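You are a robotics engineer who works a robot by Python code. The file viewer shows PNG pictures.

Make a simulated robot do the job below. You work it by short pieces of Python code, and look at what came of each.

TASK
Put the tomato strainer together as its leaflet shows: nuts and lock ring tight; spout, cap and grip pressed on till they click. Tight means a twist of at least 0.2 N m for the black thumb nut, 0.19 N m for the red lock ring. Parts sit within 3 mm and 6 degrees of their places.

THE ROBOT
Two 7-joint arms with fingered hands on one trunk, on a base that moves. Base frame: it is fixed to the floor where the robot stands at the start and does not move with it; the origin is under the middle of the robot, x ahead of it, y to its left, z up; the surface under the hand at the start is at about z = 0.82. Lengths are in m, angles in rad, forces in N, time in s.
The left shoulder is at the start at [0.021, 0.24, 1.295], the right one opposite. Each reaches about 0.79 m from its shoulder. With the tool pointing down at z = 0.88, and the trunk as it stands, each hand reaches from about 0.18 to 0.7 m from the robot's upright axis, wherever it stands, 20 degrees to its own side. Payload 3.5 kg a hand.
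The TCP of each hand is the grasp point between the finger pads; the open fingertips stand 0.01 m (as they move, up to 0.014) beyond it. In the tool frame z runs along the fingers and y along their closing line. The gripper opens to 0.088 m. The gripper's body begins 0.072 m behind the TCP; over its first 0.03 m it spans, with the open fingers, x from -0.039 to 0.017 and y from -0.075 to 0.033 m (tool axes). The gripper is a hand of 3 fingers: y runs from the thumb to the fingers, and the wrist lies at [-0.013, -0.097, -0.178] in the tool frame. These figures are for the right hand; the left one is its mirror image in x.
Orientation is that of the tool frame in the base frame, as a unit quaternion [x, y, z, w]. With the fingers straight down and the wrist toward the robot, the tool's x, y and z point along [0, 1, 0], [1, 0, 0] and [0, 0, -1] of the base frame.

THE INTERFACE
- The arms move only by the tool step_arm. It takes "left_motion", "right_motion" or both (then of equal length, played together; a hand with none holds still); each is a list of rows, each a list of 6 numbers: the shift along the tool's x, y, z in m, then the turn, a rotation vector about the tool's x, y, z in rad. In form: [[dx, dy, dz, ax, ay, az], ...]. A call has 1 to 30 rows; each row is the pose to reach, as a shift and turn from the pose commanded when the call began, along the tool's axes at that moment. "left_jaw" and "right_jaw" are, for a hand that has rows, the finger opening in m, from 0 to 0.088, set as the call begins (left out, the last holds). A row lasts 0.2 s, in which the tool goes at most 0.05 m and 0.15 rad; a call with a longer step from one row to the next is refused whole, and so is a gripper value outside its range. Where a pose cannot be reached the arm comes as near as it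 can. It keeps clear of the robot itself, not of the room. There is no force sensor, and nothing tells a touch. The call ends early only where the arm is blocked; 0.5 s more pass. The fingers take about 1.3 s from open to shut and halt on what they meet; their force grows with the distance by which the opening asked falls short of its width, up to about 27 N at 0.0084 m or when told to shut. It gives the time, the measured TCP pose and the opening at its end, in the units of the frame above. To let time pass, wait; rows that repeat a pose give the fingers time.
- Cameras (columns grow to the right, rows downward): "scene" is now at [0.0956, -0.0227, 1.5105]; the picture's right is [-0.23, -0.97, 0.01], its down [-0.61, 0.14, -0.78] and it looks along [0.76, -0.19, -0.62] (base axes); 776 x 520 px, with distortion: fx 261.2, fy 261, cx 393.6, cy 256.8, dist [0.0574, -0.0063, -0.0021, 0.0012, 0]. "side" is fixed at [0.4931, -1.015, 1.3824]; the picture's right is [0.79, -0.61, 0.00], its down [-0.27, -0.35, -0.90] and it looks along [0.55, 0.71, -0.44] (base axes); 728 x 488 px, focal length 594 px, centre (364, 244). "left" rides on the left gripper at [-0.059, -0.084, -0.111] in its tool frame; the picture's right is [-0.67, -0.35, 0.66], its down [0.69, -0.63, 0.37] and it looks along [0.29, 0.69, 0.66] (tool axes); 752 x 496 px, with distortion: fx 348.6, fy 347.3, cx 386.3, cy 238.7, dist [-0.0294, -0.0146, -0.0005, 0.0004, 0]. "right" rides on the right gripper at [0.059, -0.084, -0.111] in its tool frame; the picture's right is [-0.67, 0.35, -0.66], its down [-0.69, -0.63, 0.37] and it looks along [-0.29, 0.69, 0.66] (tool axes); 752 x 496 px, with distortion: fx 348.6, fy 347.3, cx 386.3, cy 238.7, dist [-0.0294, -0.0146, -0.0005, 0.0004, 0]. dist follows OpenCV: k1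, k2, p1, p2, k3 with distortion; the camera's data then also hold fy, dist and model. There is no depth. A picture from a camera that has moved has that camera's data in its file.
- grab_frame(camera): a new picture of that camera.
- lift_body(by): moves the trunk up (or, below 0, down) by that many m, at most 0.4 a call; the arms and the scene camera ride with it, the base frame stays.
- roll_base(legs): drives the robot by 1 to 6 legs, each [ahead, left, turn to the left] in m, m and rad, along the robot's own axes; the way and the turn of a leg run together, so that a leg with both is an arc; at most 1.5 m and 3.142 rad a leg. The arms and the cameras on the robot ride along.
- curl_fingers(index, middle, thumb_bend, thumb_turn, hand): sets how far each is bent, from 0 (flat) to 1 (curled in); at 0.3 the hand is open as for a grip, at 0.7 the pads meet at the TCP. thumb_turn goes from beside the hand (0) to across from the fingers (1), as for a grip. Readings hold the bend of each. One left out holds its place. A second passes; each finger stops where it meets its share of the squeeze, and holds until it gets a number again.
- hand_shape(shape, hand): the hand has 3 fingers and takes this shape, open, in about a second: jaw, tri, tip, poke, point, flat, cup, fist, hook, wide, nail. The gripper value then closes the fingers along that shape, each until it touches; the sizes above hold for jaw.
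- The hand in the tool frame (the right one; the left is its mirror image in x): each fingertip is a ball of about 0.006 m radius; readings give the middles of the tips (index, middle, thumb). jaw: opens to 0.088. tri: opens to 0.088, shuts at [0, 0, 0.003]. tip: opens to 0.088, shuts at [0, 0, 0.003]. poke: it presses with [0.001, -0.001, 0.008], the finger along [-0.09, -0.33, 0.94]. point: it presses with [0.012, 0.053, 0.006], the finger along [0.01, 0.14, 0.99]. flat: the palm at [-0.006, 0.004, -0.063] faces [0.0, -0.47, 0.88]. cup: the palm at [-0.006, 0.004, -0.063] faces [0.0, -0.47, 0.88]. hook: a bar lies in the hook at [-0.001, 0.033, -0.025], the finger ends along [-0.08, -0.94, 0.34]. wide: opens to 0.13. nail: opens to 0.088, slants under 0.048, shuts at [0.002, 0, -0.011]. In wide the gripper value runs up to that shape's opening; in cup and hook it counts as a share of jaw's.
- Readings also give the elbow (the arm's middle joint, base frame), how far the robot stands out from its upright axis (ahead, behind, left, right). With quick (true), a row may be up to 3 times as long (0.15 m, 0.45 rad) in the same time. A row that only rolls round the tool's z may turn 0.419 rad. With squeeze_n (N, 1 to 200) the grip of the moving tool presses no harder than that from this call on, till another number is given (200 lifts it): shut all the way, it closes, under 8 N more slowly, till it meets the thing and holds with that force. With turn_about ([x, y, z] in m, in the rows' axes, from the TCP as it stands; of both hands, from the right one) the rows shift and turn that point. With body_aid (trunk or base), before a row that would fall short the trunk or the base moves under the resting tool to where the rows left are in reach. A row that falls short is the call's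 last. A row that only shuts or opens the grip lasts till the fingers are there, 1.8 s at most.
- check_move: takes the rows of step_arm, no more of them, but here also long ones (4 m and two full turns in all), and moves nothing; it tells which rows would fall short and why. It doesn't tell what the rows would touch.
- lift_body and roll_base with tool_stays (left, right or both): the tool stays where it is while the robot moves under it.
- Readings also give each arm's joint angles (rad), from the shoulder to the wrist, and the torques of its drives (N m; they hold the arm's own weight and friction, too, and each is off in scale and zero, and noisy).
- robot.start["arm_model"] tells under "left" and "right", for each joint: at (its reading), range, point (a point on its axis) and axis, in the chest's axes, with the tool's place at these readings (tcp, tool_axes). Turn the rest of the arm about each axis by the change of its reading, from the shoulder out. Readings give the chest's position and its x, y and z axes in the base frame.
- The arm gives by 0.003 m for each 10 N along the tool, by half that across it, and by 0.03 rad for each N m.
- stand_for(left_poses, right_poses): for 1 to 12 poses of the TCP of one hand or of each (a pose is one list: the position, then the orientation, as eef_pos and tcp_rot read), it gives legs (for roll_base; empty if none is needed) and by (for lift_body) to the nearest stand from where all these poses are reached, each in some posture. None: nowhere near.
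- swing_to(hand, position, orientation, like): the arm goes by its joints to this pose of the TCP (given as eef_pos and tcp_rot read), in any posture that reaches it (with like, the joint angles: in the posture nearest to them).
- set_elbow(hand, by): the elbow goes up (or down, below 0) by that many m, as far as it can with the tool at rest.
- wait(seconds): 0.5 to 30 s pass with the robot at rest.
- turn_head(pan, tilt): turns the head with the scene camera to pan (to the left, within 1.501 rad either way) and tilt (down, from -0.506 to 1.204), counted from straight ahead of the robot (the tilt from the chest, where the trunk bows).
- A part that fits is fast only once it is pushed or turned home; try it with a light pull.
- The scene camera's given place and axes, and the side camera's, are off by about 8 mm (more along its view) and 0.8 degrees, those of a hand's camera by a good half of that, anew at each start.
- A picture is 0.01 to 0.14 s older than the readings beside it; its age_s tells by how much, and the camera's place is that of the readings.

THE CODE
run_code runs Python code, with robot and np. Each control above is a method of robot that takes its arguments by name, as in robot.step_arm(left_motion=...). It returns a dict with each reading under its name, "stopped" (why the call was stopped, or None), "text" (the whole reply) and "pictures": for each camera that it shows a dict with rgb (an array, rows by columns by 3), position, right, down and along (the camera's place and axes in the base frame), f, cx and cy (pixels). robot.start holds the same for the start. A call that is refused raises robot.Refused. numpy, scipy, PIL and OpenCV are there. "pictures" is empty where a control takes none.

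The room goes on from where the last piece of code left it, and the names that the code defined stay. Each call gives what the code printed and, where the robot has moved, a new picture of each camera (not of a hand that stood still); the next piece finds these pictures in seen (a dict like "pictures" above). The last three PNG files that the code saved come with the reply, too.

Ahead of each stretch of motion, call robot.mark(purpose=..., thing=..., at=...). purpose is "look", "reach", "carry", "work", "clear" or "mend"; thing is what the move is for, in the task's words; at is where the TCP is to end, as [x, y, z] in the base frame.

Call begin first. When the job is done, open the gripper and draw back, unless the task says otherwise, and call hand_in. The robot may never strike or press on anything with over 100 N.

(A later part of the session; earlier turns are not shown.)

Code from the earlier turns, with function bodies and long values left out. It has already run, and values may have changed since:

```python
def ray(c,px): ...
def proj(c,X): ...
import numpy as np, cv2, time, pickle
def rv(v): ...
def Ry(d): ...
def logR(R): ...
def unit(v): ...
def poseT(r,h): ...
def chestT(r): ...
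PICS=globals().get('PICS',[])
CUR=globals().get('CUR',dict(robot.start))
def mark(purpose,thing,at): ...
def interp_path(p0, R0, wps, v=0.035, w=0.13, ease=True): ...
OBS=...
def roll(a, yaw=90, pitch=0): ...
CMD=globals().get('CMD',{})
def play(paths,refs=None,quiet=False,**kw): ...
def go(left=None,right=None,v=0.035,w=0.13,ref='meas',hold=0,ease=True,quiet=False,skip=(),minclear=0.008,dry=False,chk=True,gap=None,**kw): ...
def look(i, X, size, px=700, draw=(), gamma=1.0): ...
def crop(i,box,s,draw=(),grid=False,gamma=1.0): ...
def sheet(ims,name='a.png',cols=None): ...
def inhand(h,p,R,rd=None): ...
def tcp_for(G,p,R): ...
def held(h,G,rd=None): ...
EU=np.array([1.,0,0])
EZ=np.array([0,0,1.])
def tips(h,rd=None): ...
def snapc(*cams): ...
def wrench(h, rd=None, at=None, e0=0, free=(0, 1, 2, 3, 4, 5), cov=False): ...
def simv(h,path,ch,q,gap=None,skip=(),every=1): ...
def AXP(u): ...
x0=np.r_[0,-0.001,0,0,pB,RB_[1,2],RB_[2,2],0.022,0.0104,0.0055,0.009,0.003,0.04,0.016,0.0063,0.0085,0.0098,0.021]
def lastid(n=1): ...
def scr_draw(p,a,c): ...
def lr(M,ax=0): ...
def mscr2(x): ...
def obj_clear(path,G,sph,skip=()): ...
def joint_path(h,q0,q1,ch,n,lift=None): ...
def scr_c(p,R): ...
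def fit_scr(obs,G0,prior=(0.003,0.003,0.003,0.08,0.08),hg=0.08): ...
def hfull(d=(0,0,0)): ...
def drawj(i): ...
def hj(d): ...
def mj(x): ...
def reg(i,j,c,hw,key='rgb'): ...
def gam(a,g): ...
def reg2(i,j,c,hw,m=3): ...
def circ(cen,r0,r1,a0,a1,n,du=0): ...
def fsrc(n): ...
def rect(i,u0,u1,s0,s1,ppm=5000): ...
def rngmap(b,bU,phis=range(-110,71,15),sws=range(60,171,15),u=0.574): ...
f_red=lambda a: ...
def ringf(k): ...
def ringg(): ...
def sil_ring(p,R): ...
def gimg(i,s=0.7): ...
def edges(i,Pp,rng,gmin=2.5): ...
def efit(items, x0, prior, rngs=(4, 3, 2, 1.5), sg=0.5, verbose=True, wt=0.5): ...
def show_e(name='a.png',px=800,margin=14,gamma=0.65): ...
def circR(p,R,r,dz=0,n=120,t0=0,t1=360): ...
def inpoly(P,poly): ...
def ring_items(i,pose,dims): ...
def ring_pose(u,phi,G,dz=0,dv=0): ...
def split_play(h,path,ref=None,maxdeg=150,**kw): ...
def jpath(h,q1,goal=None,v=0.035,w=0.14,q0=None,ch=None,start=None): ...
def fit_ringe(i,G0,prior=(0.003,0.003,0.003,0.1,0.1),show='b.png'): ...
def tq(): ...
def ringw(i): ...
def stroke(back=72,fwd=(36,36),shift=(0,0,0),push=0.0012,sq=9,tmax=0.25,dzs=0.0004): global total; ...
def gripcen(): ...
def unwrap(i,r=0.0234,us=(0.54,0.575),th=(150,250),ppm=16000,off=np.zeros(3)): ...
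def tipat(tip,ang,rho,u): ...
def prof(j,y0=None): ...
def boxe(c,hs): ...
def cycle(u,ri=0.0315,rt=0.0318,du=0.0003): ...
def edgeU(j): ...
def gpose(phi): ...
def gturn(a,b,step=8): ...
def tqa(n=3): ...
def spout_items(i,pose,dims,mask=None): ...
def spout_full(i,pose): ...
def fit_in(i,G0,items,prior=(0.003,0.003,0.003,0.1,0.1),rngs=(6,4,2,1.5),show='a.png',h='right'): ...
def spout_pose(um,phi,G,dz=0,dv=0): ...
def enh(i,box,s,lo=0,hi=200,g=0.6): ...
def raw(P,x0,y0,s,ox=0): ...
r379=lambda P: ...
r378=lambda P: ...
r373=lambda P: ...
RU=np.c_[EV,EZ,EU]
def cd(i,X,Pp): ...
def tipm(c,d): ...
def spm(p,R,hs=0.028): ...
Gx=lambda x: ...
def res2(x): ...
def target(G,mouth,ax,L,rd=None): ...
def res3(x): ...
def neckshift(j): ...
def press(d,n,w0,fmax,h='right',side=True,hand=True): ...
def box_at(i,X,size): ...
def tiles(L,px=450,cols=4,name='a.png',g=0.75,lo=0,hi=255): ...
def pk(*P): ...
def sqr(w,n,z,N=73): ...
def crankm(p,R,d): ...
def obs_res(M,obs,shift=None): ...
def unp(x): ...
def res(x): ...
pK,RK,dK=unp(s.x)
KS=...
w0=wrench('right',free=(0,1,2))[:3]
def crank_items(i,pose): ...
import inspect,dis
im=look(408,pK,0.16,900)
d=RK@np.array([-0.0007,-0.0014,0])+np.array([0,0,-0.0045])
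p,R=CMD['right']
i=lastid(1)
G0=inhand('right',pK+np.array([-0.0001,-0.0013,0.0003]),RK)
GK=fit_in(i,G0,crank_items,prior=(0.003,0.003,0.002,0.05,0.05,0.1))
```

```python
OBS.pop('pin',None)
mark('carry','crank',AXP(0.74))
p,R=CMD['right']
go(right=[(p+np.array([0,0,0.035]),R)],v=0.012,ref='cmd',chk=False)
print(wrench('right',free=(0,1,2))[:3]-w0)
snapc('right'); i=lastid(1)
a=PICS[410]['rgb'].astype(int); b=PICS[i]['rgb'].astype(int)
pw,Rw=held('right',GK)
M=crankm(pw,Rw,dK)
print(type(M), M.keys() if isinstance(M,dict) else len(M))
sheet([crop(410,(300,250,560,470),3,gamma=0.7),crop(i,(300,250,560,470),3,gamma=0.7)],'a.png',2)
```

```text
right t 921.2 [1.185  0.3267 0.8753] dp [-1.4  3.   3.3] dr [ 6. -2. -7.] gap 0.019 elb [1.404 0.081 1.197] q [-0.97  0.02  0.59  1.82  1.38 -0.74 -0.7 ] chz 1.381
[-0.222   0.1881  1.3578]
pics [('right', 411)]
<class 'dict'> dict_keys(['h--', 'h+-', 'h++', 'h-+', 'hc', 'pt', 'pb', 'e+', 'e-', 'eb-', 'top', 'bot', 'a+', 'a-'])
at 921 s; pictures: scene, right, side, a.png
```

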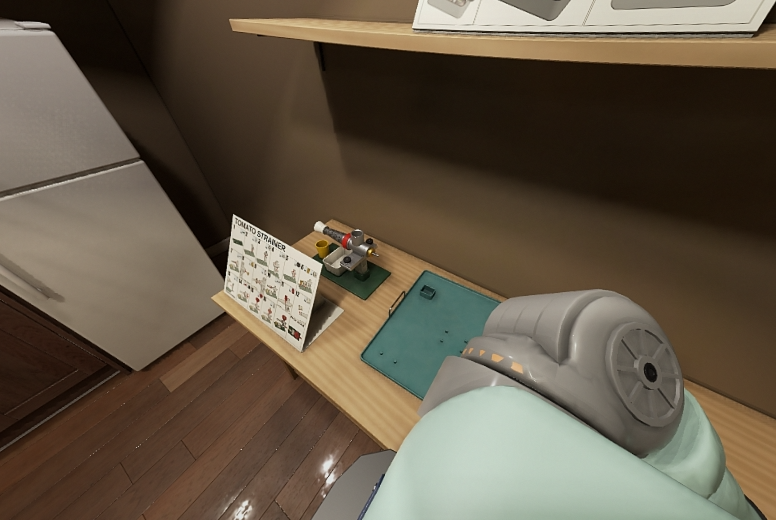

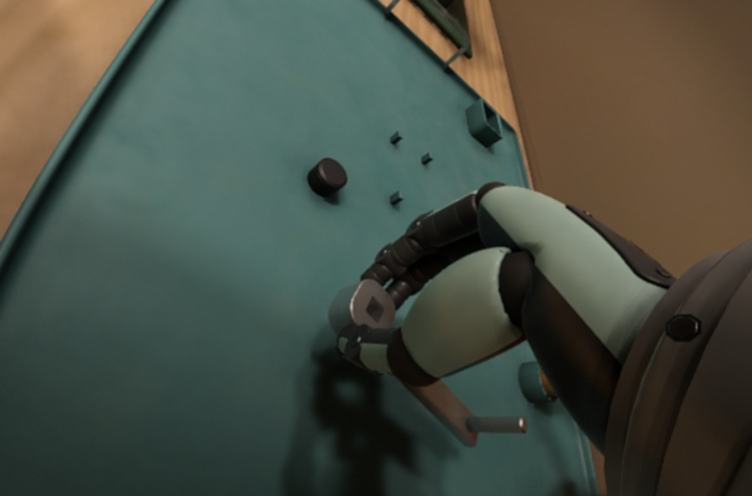

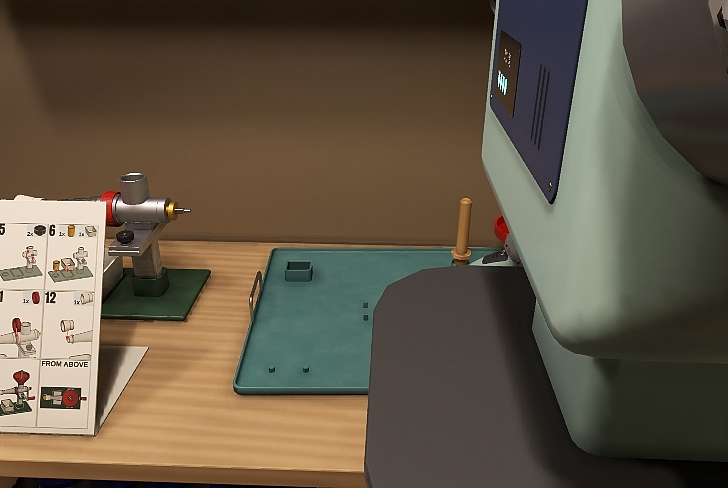

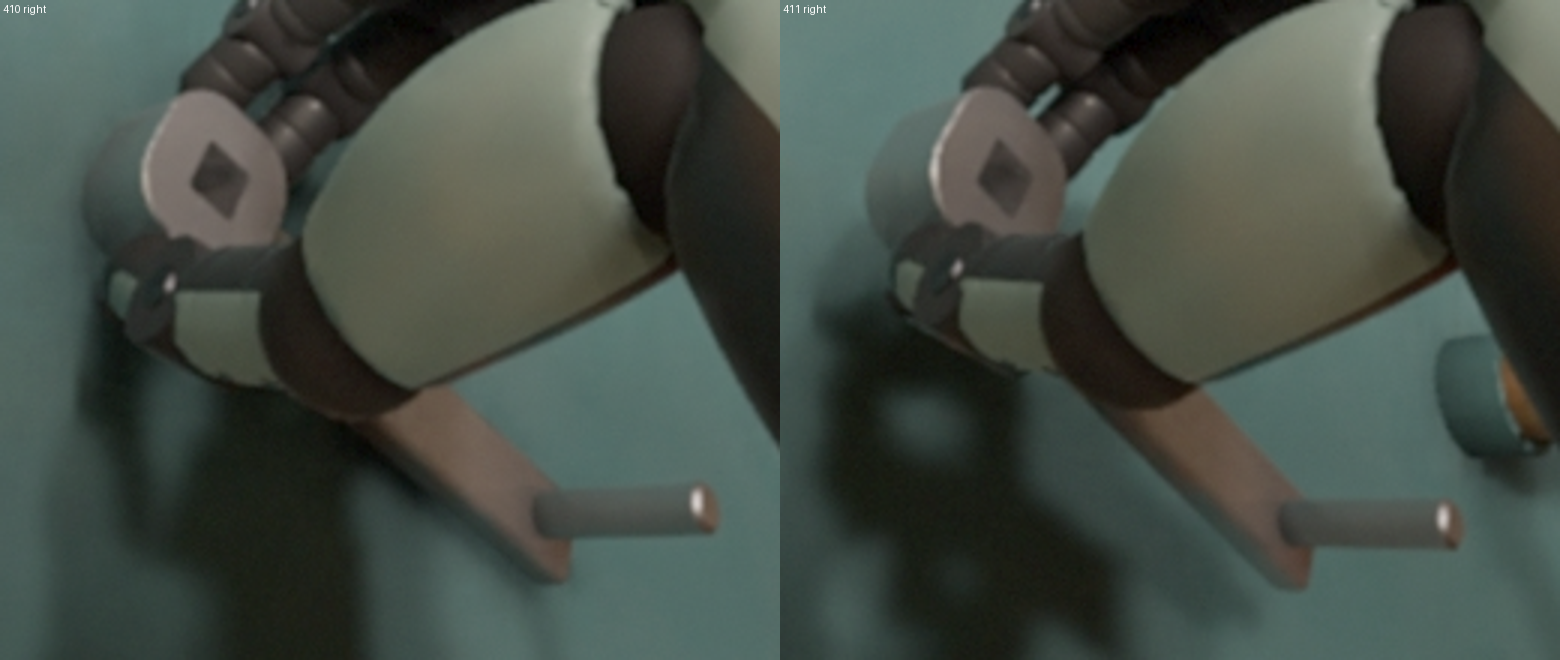

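```python
it=crank_items(411,lambda x: held('right',GK))
print(len(it),[type(z) for z in it[0]],it[0][0],it[0][2:] )
import dis
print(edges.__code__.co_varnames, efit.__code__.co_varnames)
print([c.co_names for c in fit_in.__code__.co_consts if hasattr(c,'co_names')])
for c in fit_in.__code__.co_consts:
    if hasattr(c,'co_names'): dis.dis(c)
dis.dis(efit.__code__,depth=0)
```

```text
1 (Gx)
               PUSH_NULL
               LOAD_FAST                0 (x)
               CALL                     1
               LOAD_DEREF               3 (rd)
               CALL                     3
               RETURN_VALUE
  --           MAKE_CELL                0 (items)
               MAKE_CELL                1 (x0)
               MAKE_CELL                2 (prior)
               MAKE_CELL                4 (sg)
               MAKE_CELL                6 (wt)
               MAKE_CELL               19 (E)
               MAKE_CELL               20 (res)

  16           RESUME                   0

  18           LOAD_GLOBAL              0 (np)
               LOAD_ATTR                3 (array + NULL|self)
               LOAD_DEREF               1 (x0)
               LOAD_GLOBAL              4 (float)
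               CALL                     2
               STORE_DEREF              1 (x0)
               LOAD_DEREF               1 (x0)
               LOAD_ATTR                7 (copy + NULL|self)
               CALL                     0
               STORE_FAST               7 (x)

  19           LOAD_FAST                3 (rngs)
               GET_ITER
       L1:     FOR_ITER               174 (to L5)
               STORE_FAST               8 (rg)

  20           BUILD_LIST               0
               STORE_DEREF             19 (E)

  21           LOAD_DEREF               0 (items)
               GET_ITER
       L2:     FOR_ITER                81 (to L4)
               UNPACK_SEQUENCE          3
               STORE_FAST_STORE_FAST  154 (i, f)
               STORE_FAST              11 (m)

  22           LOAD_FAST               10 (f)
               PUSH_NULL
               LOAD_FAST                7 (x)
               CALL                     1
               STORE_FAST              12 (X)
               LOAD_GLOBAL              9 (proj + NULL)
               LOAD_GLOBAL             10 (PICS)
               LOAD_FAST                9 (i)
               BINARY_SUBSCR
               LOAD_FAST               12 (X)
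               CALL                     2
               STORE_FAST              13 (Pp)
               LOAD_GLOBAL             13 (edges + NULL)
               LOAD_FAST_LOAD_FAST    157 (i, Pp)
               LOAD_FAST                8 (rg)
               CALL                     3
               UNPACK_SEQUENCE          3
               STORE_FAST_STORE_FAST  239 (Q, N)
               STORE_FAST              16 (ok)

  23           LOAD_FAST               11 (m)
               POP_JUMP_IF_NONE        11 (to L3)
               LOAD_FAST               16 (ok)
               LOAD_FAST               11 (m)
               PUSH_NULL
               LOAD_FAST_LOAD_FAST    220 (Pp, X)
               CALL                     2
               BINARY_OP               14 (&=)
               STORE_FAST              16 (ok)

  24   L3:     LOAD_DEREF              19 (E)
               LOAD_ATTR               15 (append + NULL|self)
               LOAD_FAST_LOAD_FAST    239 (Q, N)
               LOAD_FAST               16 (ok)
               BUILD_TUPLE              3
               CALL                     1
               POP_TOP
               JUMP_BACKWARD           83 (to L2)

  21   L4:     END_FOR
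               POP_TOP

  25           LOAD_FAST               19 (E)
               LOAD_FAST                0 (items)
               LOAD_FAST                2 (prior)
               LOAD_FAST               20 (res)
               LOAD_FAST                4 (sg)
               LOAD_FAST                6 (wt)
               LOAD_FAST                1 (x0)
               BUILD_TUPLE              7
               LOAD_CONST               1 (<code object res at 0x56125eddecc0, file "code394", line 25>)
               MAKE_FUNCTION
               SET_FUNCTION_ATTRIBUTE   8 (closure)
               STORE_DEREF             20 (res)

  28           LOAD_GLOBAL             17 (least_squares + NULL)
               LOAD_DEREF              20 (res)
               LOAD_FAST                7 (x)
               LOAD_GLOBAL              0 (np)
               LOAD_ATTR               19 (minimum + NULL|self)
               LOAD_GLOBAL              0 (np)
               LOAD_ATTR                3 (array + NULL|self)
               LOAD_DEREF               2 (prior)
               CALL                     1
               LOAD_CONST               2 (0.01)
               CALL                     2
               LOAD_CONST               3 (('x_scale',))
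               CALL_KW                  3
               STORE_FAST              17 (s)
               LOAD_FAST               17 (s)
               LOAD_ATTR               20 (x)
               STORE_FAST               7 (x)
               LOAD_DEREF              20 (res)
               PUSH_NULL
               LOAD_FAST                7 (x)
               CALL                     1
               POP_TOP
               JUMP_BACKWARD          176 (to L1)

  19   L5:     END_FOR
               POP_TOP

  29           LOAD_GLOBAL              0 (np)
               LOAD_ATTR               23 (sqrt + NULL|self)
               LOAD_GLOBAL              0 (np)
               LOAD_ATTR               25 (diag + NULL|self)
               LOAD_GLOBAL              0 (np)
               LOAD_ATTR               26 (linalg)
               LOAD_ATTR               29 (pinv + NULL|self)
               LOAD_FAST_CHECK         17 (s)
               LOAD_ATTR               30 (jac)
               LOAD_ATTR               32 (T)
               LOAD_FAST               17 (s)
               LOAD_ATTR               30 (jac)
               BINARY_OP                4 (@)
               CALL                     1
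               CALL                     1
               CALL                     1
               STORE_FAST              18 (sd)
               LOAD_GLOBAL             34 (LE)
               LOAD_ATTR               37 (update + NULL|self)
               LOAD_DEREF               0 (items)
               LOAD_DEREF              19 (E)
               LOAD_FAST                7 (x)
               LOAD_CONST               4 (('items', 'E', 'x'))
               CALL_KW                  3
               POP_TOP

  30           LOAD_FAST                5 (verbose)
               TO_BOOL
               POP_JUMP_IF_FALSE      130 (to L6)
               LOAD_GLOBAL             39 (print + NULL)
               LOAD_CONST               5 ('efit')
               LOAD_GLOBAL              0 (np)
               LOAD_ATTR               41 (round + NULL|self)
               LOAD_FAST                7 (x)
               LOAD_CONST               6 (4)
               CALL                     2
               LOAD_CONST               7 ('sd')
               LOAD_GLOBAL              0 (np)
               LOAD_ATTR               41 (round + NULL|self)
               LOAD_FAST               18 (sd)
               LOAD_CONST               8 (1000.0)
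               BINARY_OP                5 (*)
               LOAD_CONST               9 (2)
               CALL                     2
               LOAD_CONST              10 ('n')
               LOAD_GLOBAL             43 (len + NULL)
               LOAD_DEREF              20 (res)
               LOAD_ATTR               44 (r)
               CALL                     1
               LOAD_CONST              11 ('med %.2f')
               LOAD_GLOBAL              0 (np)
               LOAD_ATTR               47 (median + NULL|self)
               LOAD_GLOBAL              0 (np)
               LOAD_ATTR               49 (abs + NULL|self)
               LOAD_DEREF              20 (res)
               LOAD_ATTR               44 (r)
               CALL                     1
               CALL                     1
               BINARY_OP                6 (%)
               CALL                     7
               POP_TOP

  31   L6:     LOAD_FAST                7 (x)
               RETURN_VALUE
at 921 s; pictures: none, as the robot has not moved
```

```python
def cylsil(c,p0,p1,r,sgn,n=12):
    a=unit(p1-p0); m=(p0+p1)/2; v=c['position']-m; v=v-a*(v@a); D=np.linalg.norm(v); v/=D; s=np.cross(a,v)
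    k=r/D; off=r*(k*v+sgn*np.sqrt(1-k*k)*s)
    return p0+np.linspace(0,1,n)[:,None]*(p1-p0)+off
def farhalf(c,cen,a,r,n=24,span=150):
    # part of an end circle that is outline when seen from the side: the half turned away from the camera
    a=unit(a); v=c['position']-cen; v=unit(v-a*(v@a)); s=np.cross(a,v); t=np.radians(np.linspace(-span/2,span/2,n))
    sg=-1 if (c['position']-cen)@a>0 else 1
    return cen+r*(sg*np.cos(t)[:,None]*v+np.sin(t)[:,None]*s)
dK['rp']=0.004
def crank2(i,pose,d=lambda x:dK,arm=True,x0=0.06):
    c=PICS[i]
    def P(x,v): p,R=pose(x); return p+np.array(v)@R.T
    L=[]
    for s in(1,-1):
        L.append((i,lambda x,s=s: cylsil(c,P(x,[d(x)['Lp'],0,-d(x)['za']+0.012]),P(x,[d(x)['Lp'],0,d(x)['zp']-0.003]),d(x)['rp'],s),None))
    L.append((i,lambda x: farhalf(c,P(x,[d(x)['Lp'],0,d(x)['zp']]),pose(x)[1][:,2],d(x)['rp'],12,120),None))
    if arm:
        L.append((i,lambda x: P(x,[[u,d(x)['wa'],-d(x)['za']] for u in np.linspace(x0,0.088,14)]),None))
        L.append((i,lambda x: P(x,[[u,-d(x)['wa'],-d(x)['za']-d(x)['ta']] for u in np.linspace(x0,0.098,14)]),None))
    return L
thumbP2=[(296,400),(322,350),(340,322),(362,322),(372,327),(398,326),(408,296),(440,262),(520,230),(600,300),(600,496),(296,496)]
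def hub_items(i,pose,poly=None):
    poly=poly or thumbP2
    m=lambda Pp,X: ~inpoly(Pp,poly)
    return [(i,f,m) for (_,f,_m) in crank_items(i,pose)]
def crank_all(i,pose): return hub_items(i,pose)+crank2(i,pose)
G1=fit_in(410,GK,crank_all,prior=(0.003,0.003,0.002,0.05,0.05,0.1),show='a.png')
G2=fit_in(411,(G1[0],G1[1]@Ry(5)),crank_all,prior=(0.003,0.003,0.002,0.1,0.2,0.1),show='b.png')
print(np.round(np.degrees(logR(G1[1].T@G2[1])),2), G2)
```

```text
efit [-0.     -0.0001  0.      0.0105  0.0063  0.012 ] sd [0.44 0.72 0.92 8.44 7.8  5.94] n 160 med 0.25
in hand [-0.0002 -0.0005 -0.0027] [ 0.002  0.007 -1.   ] world [1.1866 0.3259 0.8418] axis [-0.012 -0.004  1.   ]
efit [ 0.0001 -0.     -0.0012 -0.0143 -0.0008 -0.0184] sd [0.46 0.75 0.94 9.05 7.2  6.07] n 165 med 0.40
in hand [-0.0002 -0.0006 -0.0039] [-0.084  0.022 -0.996] world [1.1848 0.3266 0.8803] axis [0.013 0.081 0.997]
[-0.86  4.95 -1.02] (array([-0.0002, -0.0006, -0.0039]), array([[-0.9964, -0.0095, -0.084 ],
       [-0.0113,  0.9997,  0.0219],
       [ 0.0838,  0.0227, -0.9962]]))
at 921 s; pictures: a.png, b.png
```

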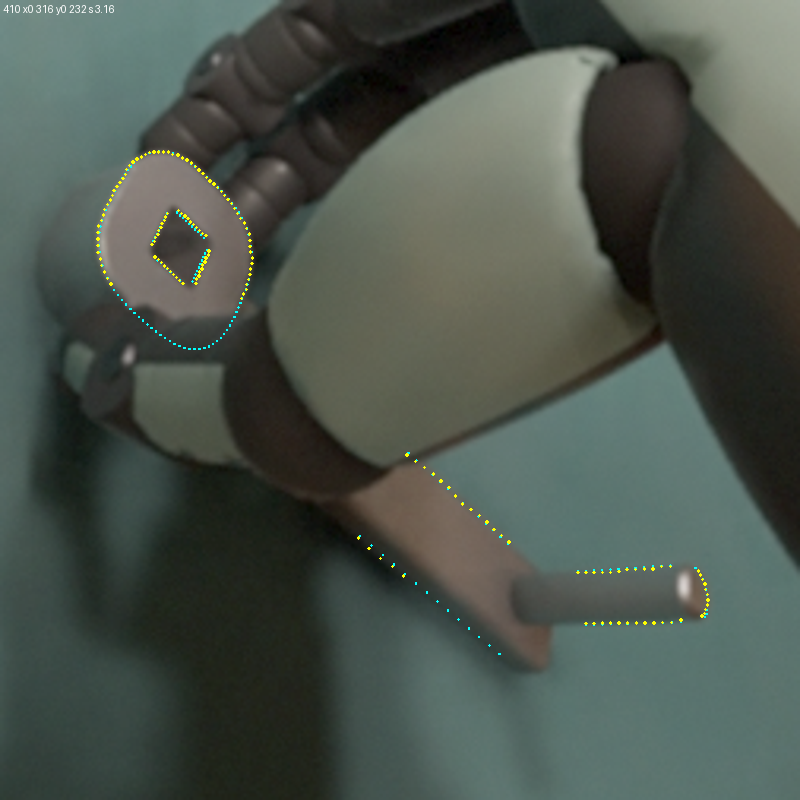

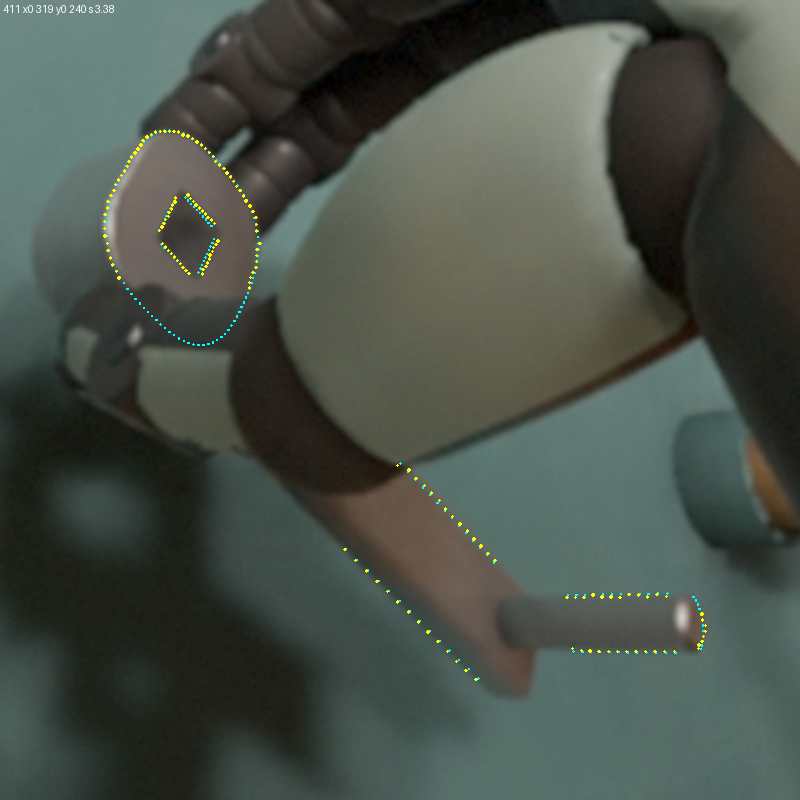

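```python
GK=G2
RKf=np.c_[-EZ,np.cross(EU,-EZ),EU]; print(RKf,np.linalg.det(RKf))
pf,Rf=tcp_for((GK[0],G1[1]@Ry(3)),AXP(0.745),RKf); print(pf,Rf)
p,R=CMD['right']
wps=[(np.array([1.15,0.335,0.925]),roll(-3,147)),(np.array([1.08,0.37,0.975]),roll(-12,125)),(np.array([0.93,0.43,1.03]),roll(-45,98)),(np.array([0.79,0.445,1.025]),roll(-82,90)),(pf,Rf)]
path=interp_path(p,R,wps,0.03,0.11)
print(len(path))
simv('right',path,chestT(CUR),np.array(CUR['right_joint angles']),0.02,(),3)
print(obj_clear(path,GK,KS))
```

```text
[[-0.  0.  1.]
 [-0.  1.  0.]
 [-1.  0.  0.]] 1.0
[0.7411 0.4456 0.9905] [[-0.05    0.0073 -0.9987]
 [ 0.0076  0.9999  0.007 ]
 [ 0.9987 -0.0073 -0.05  ]]
22
0 [1.178 0.326 0.884] e 0.000 [-0.98  0.01  0.59  1.86  1.34 -0.76 -0.62] m j1 0.18 sw 84 tray/finger 47 table/finger 54
3 [1.126 0.347 0.942] e 0.000 [-0.89 -0.01  0.69  2.08  1.09 -0.96  0.01] m j1 0.26 sw 69 cap/finger 98 tray/finger 105
6 [1.07  0.374 0.979] e 0.000 [-0.71 -0.01  0.8   2.16  0.96 -1.17  0.51] m j4 0.36 sw 51 cap/thumb 134 tray/finger 140
9 [1.004 0.4   1.003] e 0.000 [-0.52  0.01  0.88  2.11  0.94 -1.16  0.75] m j4 0.41 sw 36 tray/finger 163 table/finger 170
12 [0.938 0.427 1.027] e 0.000 [-0.31 -0.01  0.95  2.04  0.84 -1.11  0.96] m j2 0.40 sw 21 holder/finger 173 tray/finger 185
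15 [0.87  0.436 1.028] e 0.000 [-0.16 -0.03  0.94  1.86  0.85 -0.76  0.85] m j2 0.37 sw 12 shaft/finger 150 handleL/finger 151
18 [0.801 0.444 1.025] e 0.000 [-0.1   0.07  0.77  1.56  1.11 -0.23  0.56] m j2 0.47 sw 12 shaft/finger 85 hTube/finger 123
21 [0.741 0.446 0.99 ] e 0.000 [-0.06  0.48  0.14  1.13  1.13  0.5   0.75] m j2 0.88 sw 45 shaft/thumb 23 hTube/finger 63
shaft 13 tray 31 handleL 31
at 921 s; pictures: none, as the robot has not moved
```

```python
go(right=wps,v=0.03,w=0.11,ref='cmd',gap=0.02)
w0=wrench('right',free=(0,1,2))[:3]; print(w0)
snapc('right','side','scene'); ids=lastid(3); print(ids)
GK=fit_in(ids[0],GK,crank_all,prior=(0.003,0.003,0.002,0.1,0.2,0.1),show='b.png')
print(GK,held('right',GK))
sheet([look(ids[0],AXP(0.70),0.16,800,gamma=0.7),look(ids[1],AXP(0.72)-0.04*EZ,0.2,800,gamma=0.7)],'a.png',2)
```

```text
right n 22 err 0.0000 margin j1 0.18 | q [-0.06  0.48  0.14  1.13  1.13  0.5   0.75] elb [1.153 0.242 1.116] | shaft/thumb 23 tray/finger 47 table/finger 54 hTube/finger 63
right t 926.5 [0.737  0.4488 0.9912] dp [-4.1  3.2  0.7] dr [ 6. -1. -2.] gap 0.0186 elb [1.136 0.199 1.096] q [0.   0.29 0.46 1.13 0.51 0.31 1.16] chz 1.382
[ 0.4435 -0.2559  1.0223]
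pics [('right', 412), ('side', 413), ('scene', 414)]
[412, 413, 414]
efit [-0.0009  0.0005  0.0009  0.0068  0.0135  0.0004] sd [0.51 0.82 1.03 9.83 7.74 6.59] n 142 med 0.31
in hand [-0.001 -0.    -0.003] [-0.097  0.015 -0.995] world [0.7413 0.4489 0.9903] axis [ 0.999  0.005 -0.046]
(array([-0.001, -0.   , -0.003]), array([[-0.9952, -0.0097, -0.0974],
       [-0.0112,  0.9998,  0.0149],
       [ 0.0972,  0.0159, -0.9951]])) (array([0.7413, 0.4489, 0.9903]), array([[-0.0462, -0.0058,  0.9989],
       [-0.0116,  0.9999,  0.0053],
       [-0.9989, -0.0114, -0.0463]]))
at 927 s; pictures: scene, right, side, b.png, a.png
```

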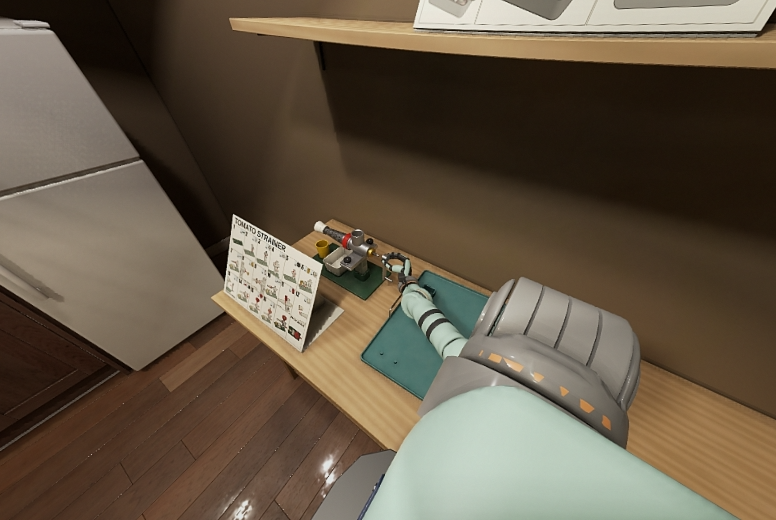

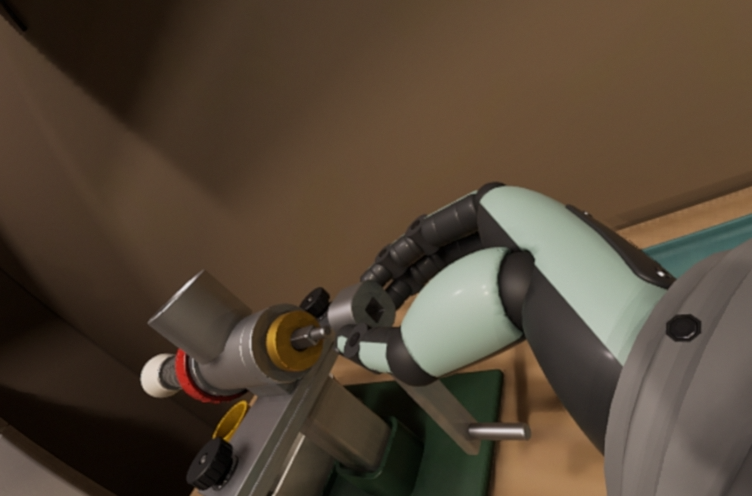

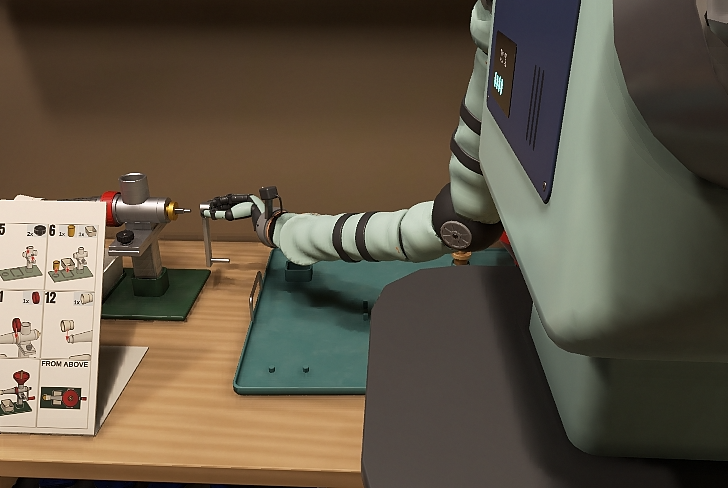

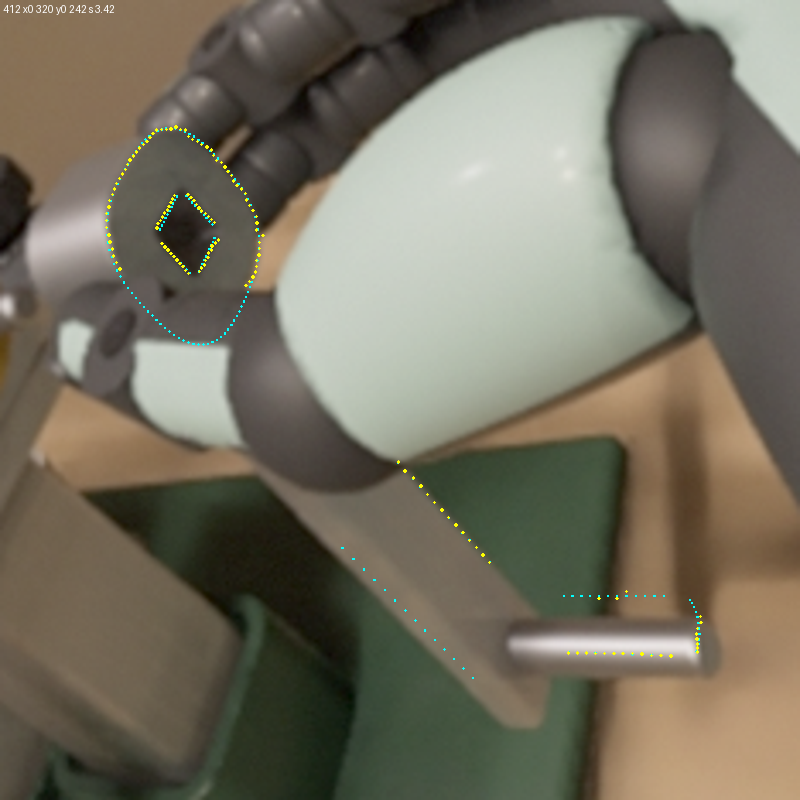

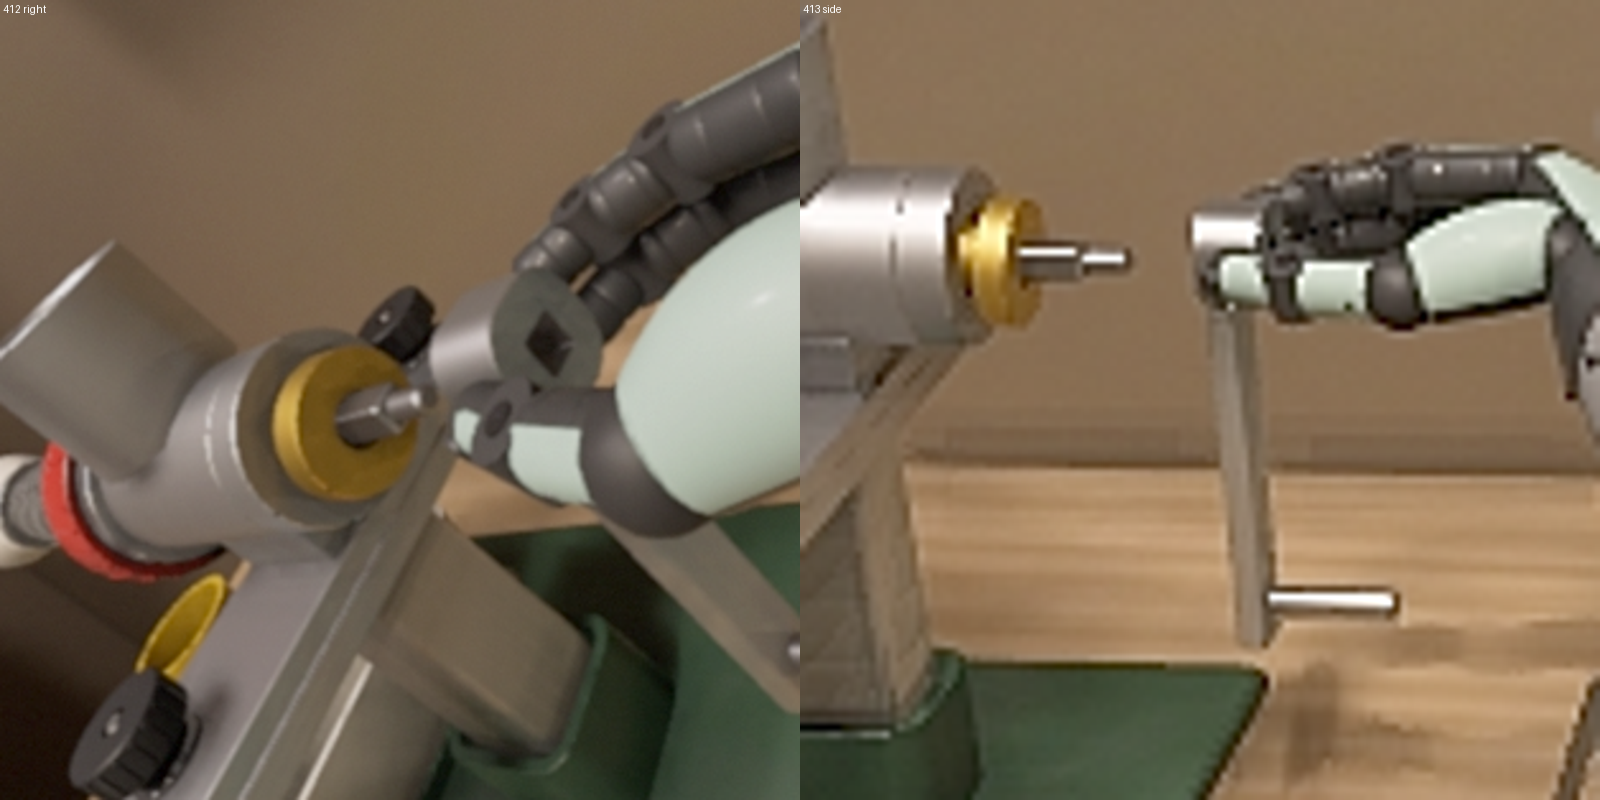

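```python
from scipy.optimize import least_squares
def Gx_(G0,x): return (G0[0]+x[:3], rv(x[3:6])@G0[1])
def pre(i,G0,obs):
    rd=PICS[i]['rd']
    def res(x):
        p,R=held('right',Gx_(G0,x),rd); M=crankm(p,R,dK)
        return np.r_[np.concatenate([proj(PICS[i],M[k])-np.array(v) for k,v in obs.items()]),x[:3]/0.001,x[3:]/0.1]
    s=least_squares(res,np.zeros(6)); print(np.round(s.x,4),np.round(res(s.x),2)); return Gx_(G0,s.x)
Gp=pre(412,G2,{'pt':(527,432),'hc':(320+187/3.42,242+233/3.42)})
GK=fit_in(412,Gp,crank_all,prior=(0.003,0.003,0.002,0.1,0.1,0.1),rngs=(2,1.5,1.5),show='b.png')
print(GK,held('right',GK))
tiles([(412,AXP(0.695),0.05),(413,AXP(0.695),0.05)],px=800,cols=2)
```

```text
Traceback (most recent call last):
  File "code458", line 9, in <module>
    Gp=pre(412,G2,{'pt':(527,432),'hc':(320+187/3.42,242+233/3.42)})
  File "code458", line 8, in pre
    s=least_squares(res,np.zeros(6)); print(np.round(s.x,4),np.round(res(s.x),2)); return Gx_(G0,s.x)
  File "code458", line 7, in res
    return np.r_[np.concatenate([proj(PICS[i],M[k])-np.array(v) for k,v in obs.items()]),x[:3]/0.001,x[3:]/0.1]
           ~~~~~^^^^^^^^^^^^^^^^^^^^^^^^^^^^^^^^^^^^^^^^^^^^^^^^^^^^^^^^^^^^^^^^^^^^^^^^^^^^^^^^^^^^^^^^^^^^^^^
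ValueError: all the input arrays must have same number of dimensions, but the array at index 0 has 2 dimension(s) and the array at index 1 has 1 dimension(s)
at 927 s; pictures: none, as the robot has not moved
```

```python
def pre(i,G0,obs):
    rd=PICS[i]['rd']
    def res(x):
        p,R=held('right',Gx_(G0,x),rd); M=crankm(p,R,dK)
        return np.r_[np.concatenate([np.ravel(proj(PICS[i],M[k]))-np.array(v) for k,v in obs.items()]),x[:3]/0.001,x[3:]/0.1]
    s=least_squares(res,np.zeros(6)); print(np.round(s.x,4),np.round(res(s.x),2)); return Gx_(G0,s.x)
Gp=pre(412,G2,{'pt':(527,432),'hc':(320+187/3.42,242+233/3.42)})
GK=fit_in(412,Gp,crank_all,prior=(0.003,0.003,0.002,0.1,0.1,0.1),rngs=(2,1.5,1.5),show='b.png')
print(GK,held('right',GK))
tiles([(412,AXP(0.695),0.05),(413,AXP(0.695),0.05)],px=800,cols=2)
```

```text
[-0.0004 -0.0002 -0.0001 -0.006  -0.0241  0.0394] [-0.02 -0.02 -0.1  -0.14 -0.41 -0.2  -0.11 -0.06 -0.24  0.39]
efit [ 0.     -0.     -0.0002 -0.0468  0.0043 -0.0006] sd [0.45 0.75 0.91 8.28 7.11 6.87] n 152 med 0.33
in hand [-0.0005 -0.0008 -0.0042] [-0.067  0.06  -0.996] world [0.7425 0.4481 0.9908] axis [ 0.999  0.05  -0.016]
(array([-0.0005, -0.0008, -0.0042]), array([[-0.9966, -0.0469, -0.0673],
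       [-0.0509,  0.9969,  0.0595],
       [ 0.0643,  0.0627, -0.996 ]])) (array([0.7425, 0.4481, 0.9908]), array([[-0.0136, -0.0507,  0.9986],
       [-0.0516,  0.9974,  0.0499],
       [-0.9986, -0.0509, -0.0162]]))
at 927 s; pictures: b.png, a.png
```

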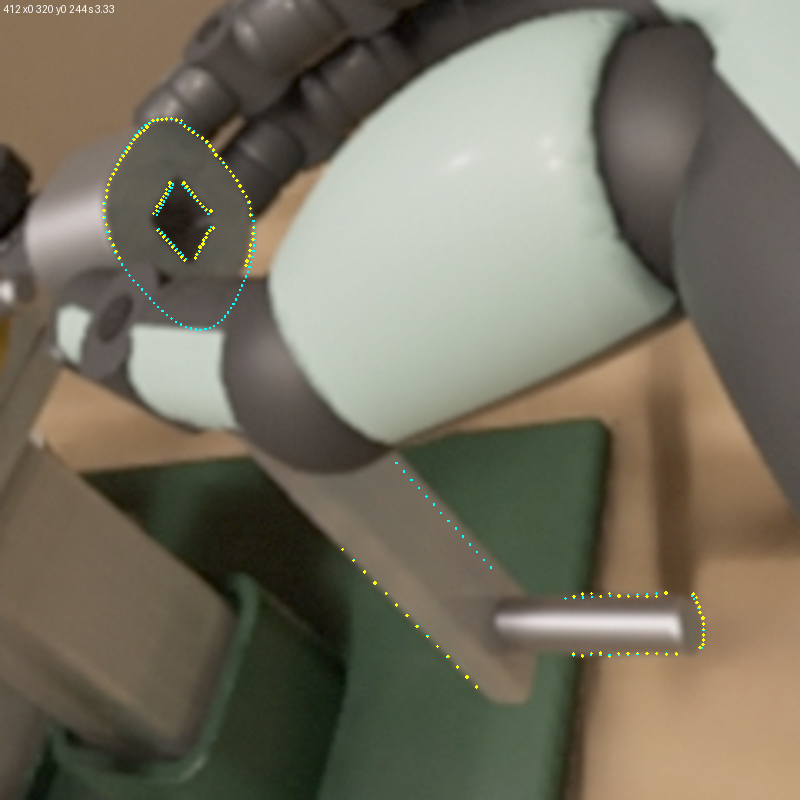

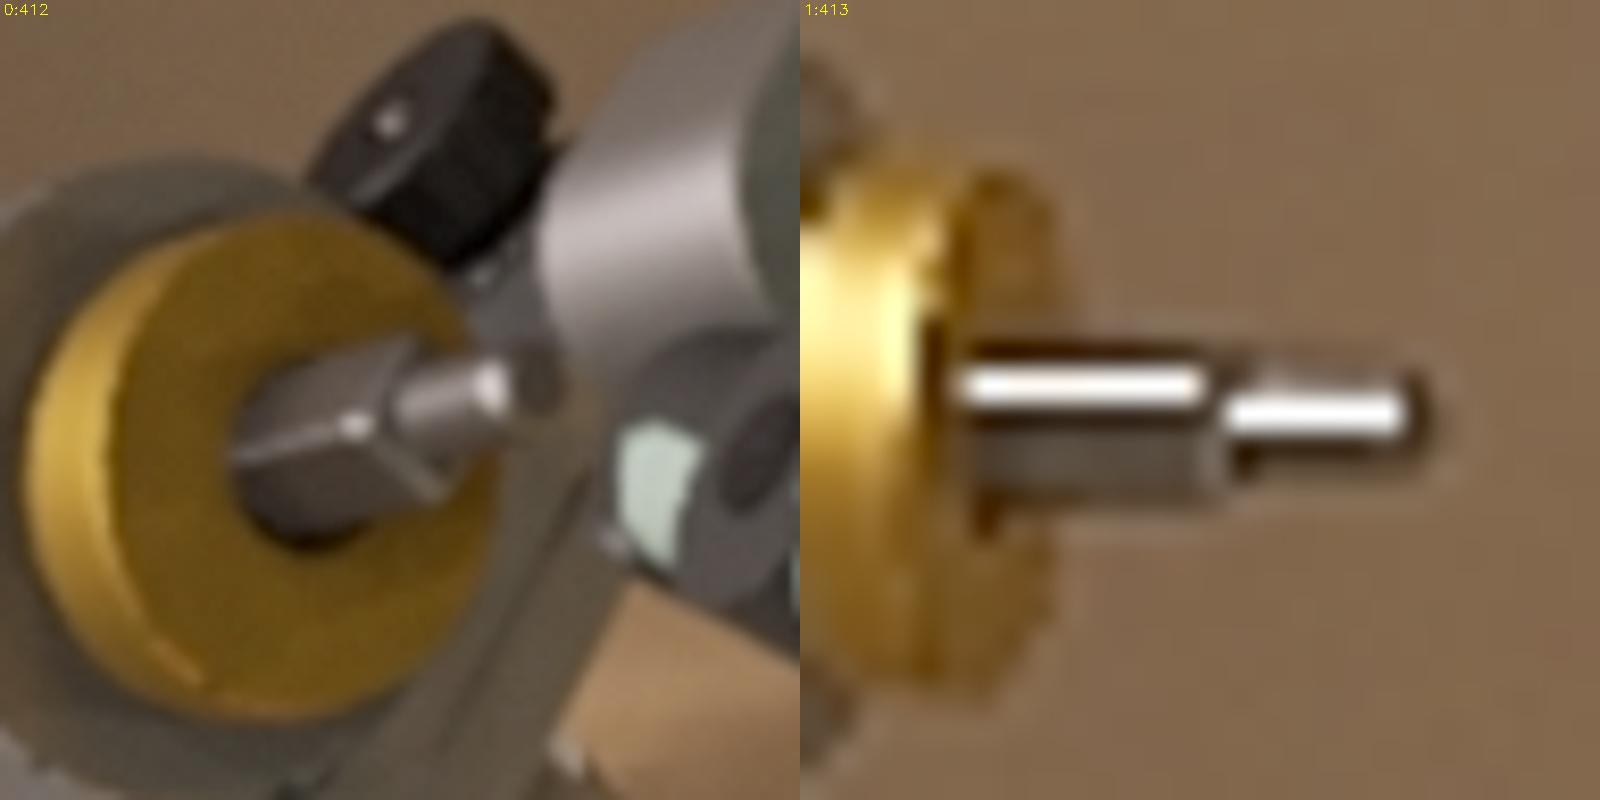

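```python
P=pk((357,424),(408,338),(440,497),(527,380),(232,460)); print(P)
c=PICS[412]
def onU(c,uv,U):
    d=ray(c,uv); d=np.ravel(d); return c['position']+d*(U-c['position'][0])/d[0]
for U in(0.696,0.698):
    X=[onU(c,q[1],U) for q in P[:3]]; print(np.round(X,4), np.degrees(np.arctan2((X[1]-X[0])[2],(X[1]-X[0])[1])), np.degrees(np.arctan2((X[2]-X[0])[1],-(X[2]-X[0])[2])))
# joint fit: hand picture fixed, side picture may shift
ih,is_=412,413
def shaft_items(i,S):
    c=PICS[i]
    def sq(x,a,b,u): s=S(x); return s['c']+EU*u+s['h']*(a*s['e1']+b*s['e2'])
    L=[]
    L.append((i,lambda x: np.array([sq(x,1,1,u) for u in np.linspace(-0.010,-0.002,8)]),None))
    L.append((i,lambda x: np.array([sq(x,-1,-1,u) for u in np.linspace(-0.008,-0.002,8)]),None))
    for s_ in(1,-1): L.append((i,lambda x,s_=s_: cylsil(c,S(x)['c']+EU*(0.006 if c['cam']=='right' else 0.004),S(x)['c']+EU*(S(x)['L']-0.001),S(x)['rp'],s_,6),None))
    L.append((i,lambda x: farhalf(c,S(x)['c']+EU*S(x)['L'],EU,S(x)['rp'],10,140),None))
    return L
def bush_items(i,S,t0,t1):
    return [(i,lambda x: circR(S(x)['b'],RU,0.0159,0,60,t0,t1),None)]
print(RU)
def Sh(x,sh=0):
    ph=x[3]; e1=np.array([0,np.cos(ph),np.sin(ph)]); e2=np.array([0,-np.sin(ph),np.cos(ph)])
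    return dict(c=x[:3]+sh,e1=e1,e2=e2,h=x[4],L=x[5],rp=x[6],b=x[:3]+sh+np.array([-x[7],x[8],x[9]]))
x0=np.array([0.698,0.445,0.9905,0,0.0038,0.011,0.003,0.016,0,0])
M=[circR(Sh(x0)['b'],RU,0.0159)]+[f(x0) for _,f,_ in shaft_items(412,Sh)]
sheet([look(412,AXP(0.695),0.05,800,draw=M,gamma=0.7),look(413,AXP(0.695),0.05,800,draw=[circR(Sh(x0)['b'],RU,0.0159)]+[f(x0) for _,f,_ in shaft_items(413,Sh)],gamma=0.7)],'a.png',2)
```

```text
(412, array([[305.4 , 335.44],
       [311.52, 325.12],
       [315.36, 344.2 ],
       [325.8 , 330.16],
       [290.4 , 339.76]]))
Traceback (most recent call last):
  File "code460", line 6, in <module>
    X=[onU(c,q[1],U) for q in P[:3]]; print(np.round(X,4), np.degrees(np.arctan2((X[1]-X[0])[2],(X[1]-X[0])[1])), np.degrees(np.arctan2((X[2]-X[0])[1],-(X[2]-X[0])[2])))
             ~^^^
TypeError: 'int' object is not subscriptable
at 927 s; pictures: none, as the robot has not moved
```

```python
P=P[1]
for U in(0.696,0.698):
    X=[onU(c,q,U) for q in P[:3]]; print(np.round(X,4), np.degrees(np.arctan2((X[1]-X[0])[2],(X[1]-X[0])[1])), np.degrees(np.arctan2((X[2]-X[0])[1],-(X[2]-X[0])[2])))
def shaft_items(i,S):
    c=PICS[i]
    def sq(x,a,b,u): s=S(x); return s['c']+EU*u+s['h']*(a*s['e1']+b*s['e2'])
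    L=[]
    L.append((i,lambda x: np.array([sq(x,1,1,u) for u in np.linspace(-0.010,-0.002,8)]),None))
    L.append((i,lambda x: np.array([sq(x,-1,-1,u) for u in np.linspace(-0.008,-0.002,8)]),None))
    for s_ in(1,-1): L.append((i,lambda x,s_=s_: cylsil(c,S(x)['c']+EU*(0.006 if c['cam']=='right' else 0.004),S(x)['c']+EU*(S(x)['L']-0.001),S(x)['rp'],s_,6),None))
    L.append((i,lambda x: farhalf(c,S(x)['c']+EU*S(x)['L'],EU,S(x)['rp'],10,140),None))
    return L
print(RU)
def Sh(x,sh=0):
    ph=x[3]; e1=np.array([0,np.cos(ph),np.sin(ph)]); e2=np.array([0,-np.sin(ph),np.cos(ph)])
    return dict(c=x[:3]+sh,e1=e1,e2=e2,h=x[4],L=x[5],rp=x[6],b=x[:3]+sh+np.array([-x[7],x[8],x[9]]))
x0=np.array([0.698,0.445,0.9905,0,0.0038,0.011,0.003,0.016,0,0])
M=[circR(Sh(x0)['b'],RU,0.0159)]+[f(x0) for _,f,_ in shaft_items(412,Sh)]
sheet([look(412,AXP(0.695),0.05,800,draw=M,gamma=0.7),look(413,AXP(0.695),0.05,800,draw=[circR(Sh(x0)['b'],RU,0.0159)]+[f(x0) for _,f,_ in shaft_items(413,Sh)],gamma=0.7)],'a.png',2)
```

```text
[[0.696  0.4416 0.9929]
 [0.696  0.4482 0.9931]
 [0.696  0.4416 0.9857]] 1.143656025846462 -0.050959322586544106
[[0.698  0.4406 0.9938]
 [0.698  0.4471 0.9939]
 [0.698  0.4406 0.9866]] 1.143656025847119 -0.0509593225865555
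[[0. 0. 1.]
 [1. 0. 0.]
 [0. 1. 0.]]
at 927 s; pictures: a.png
```

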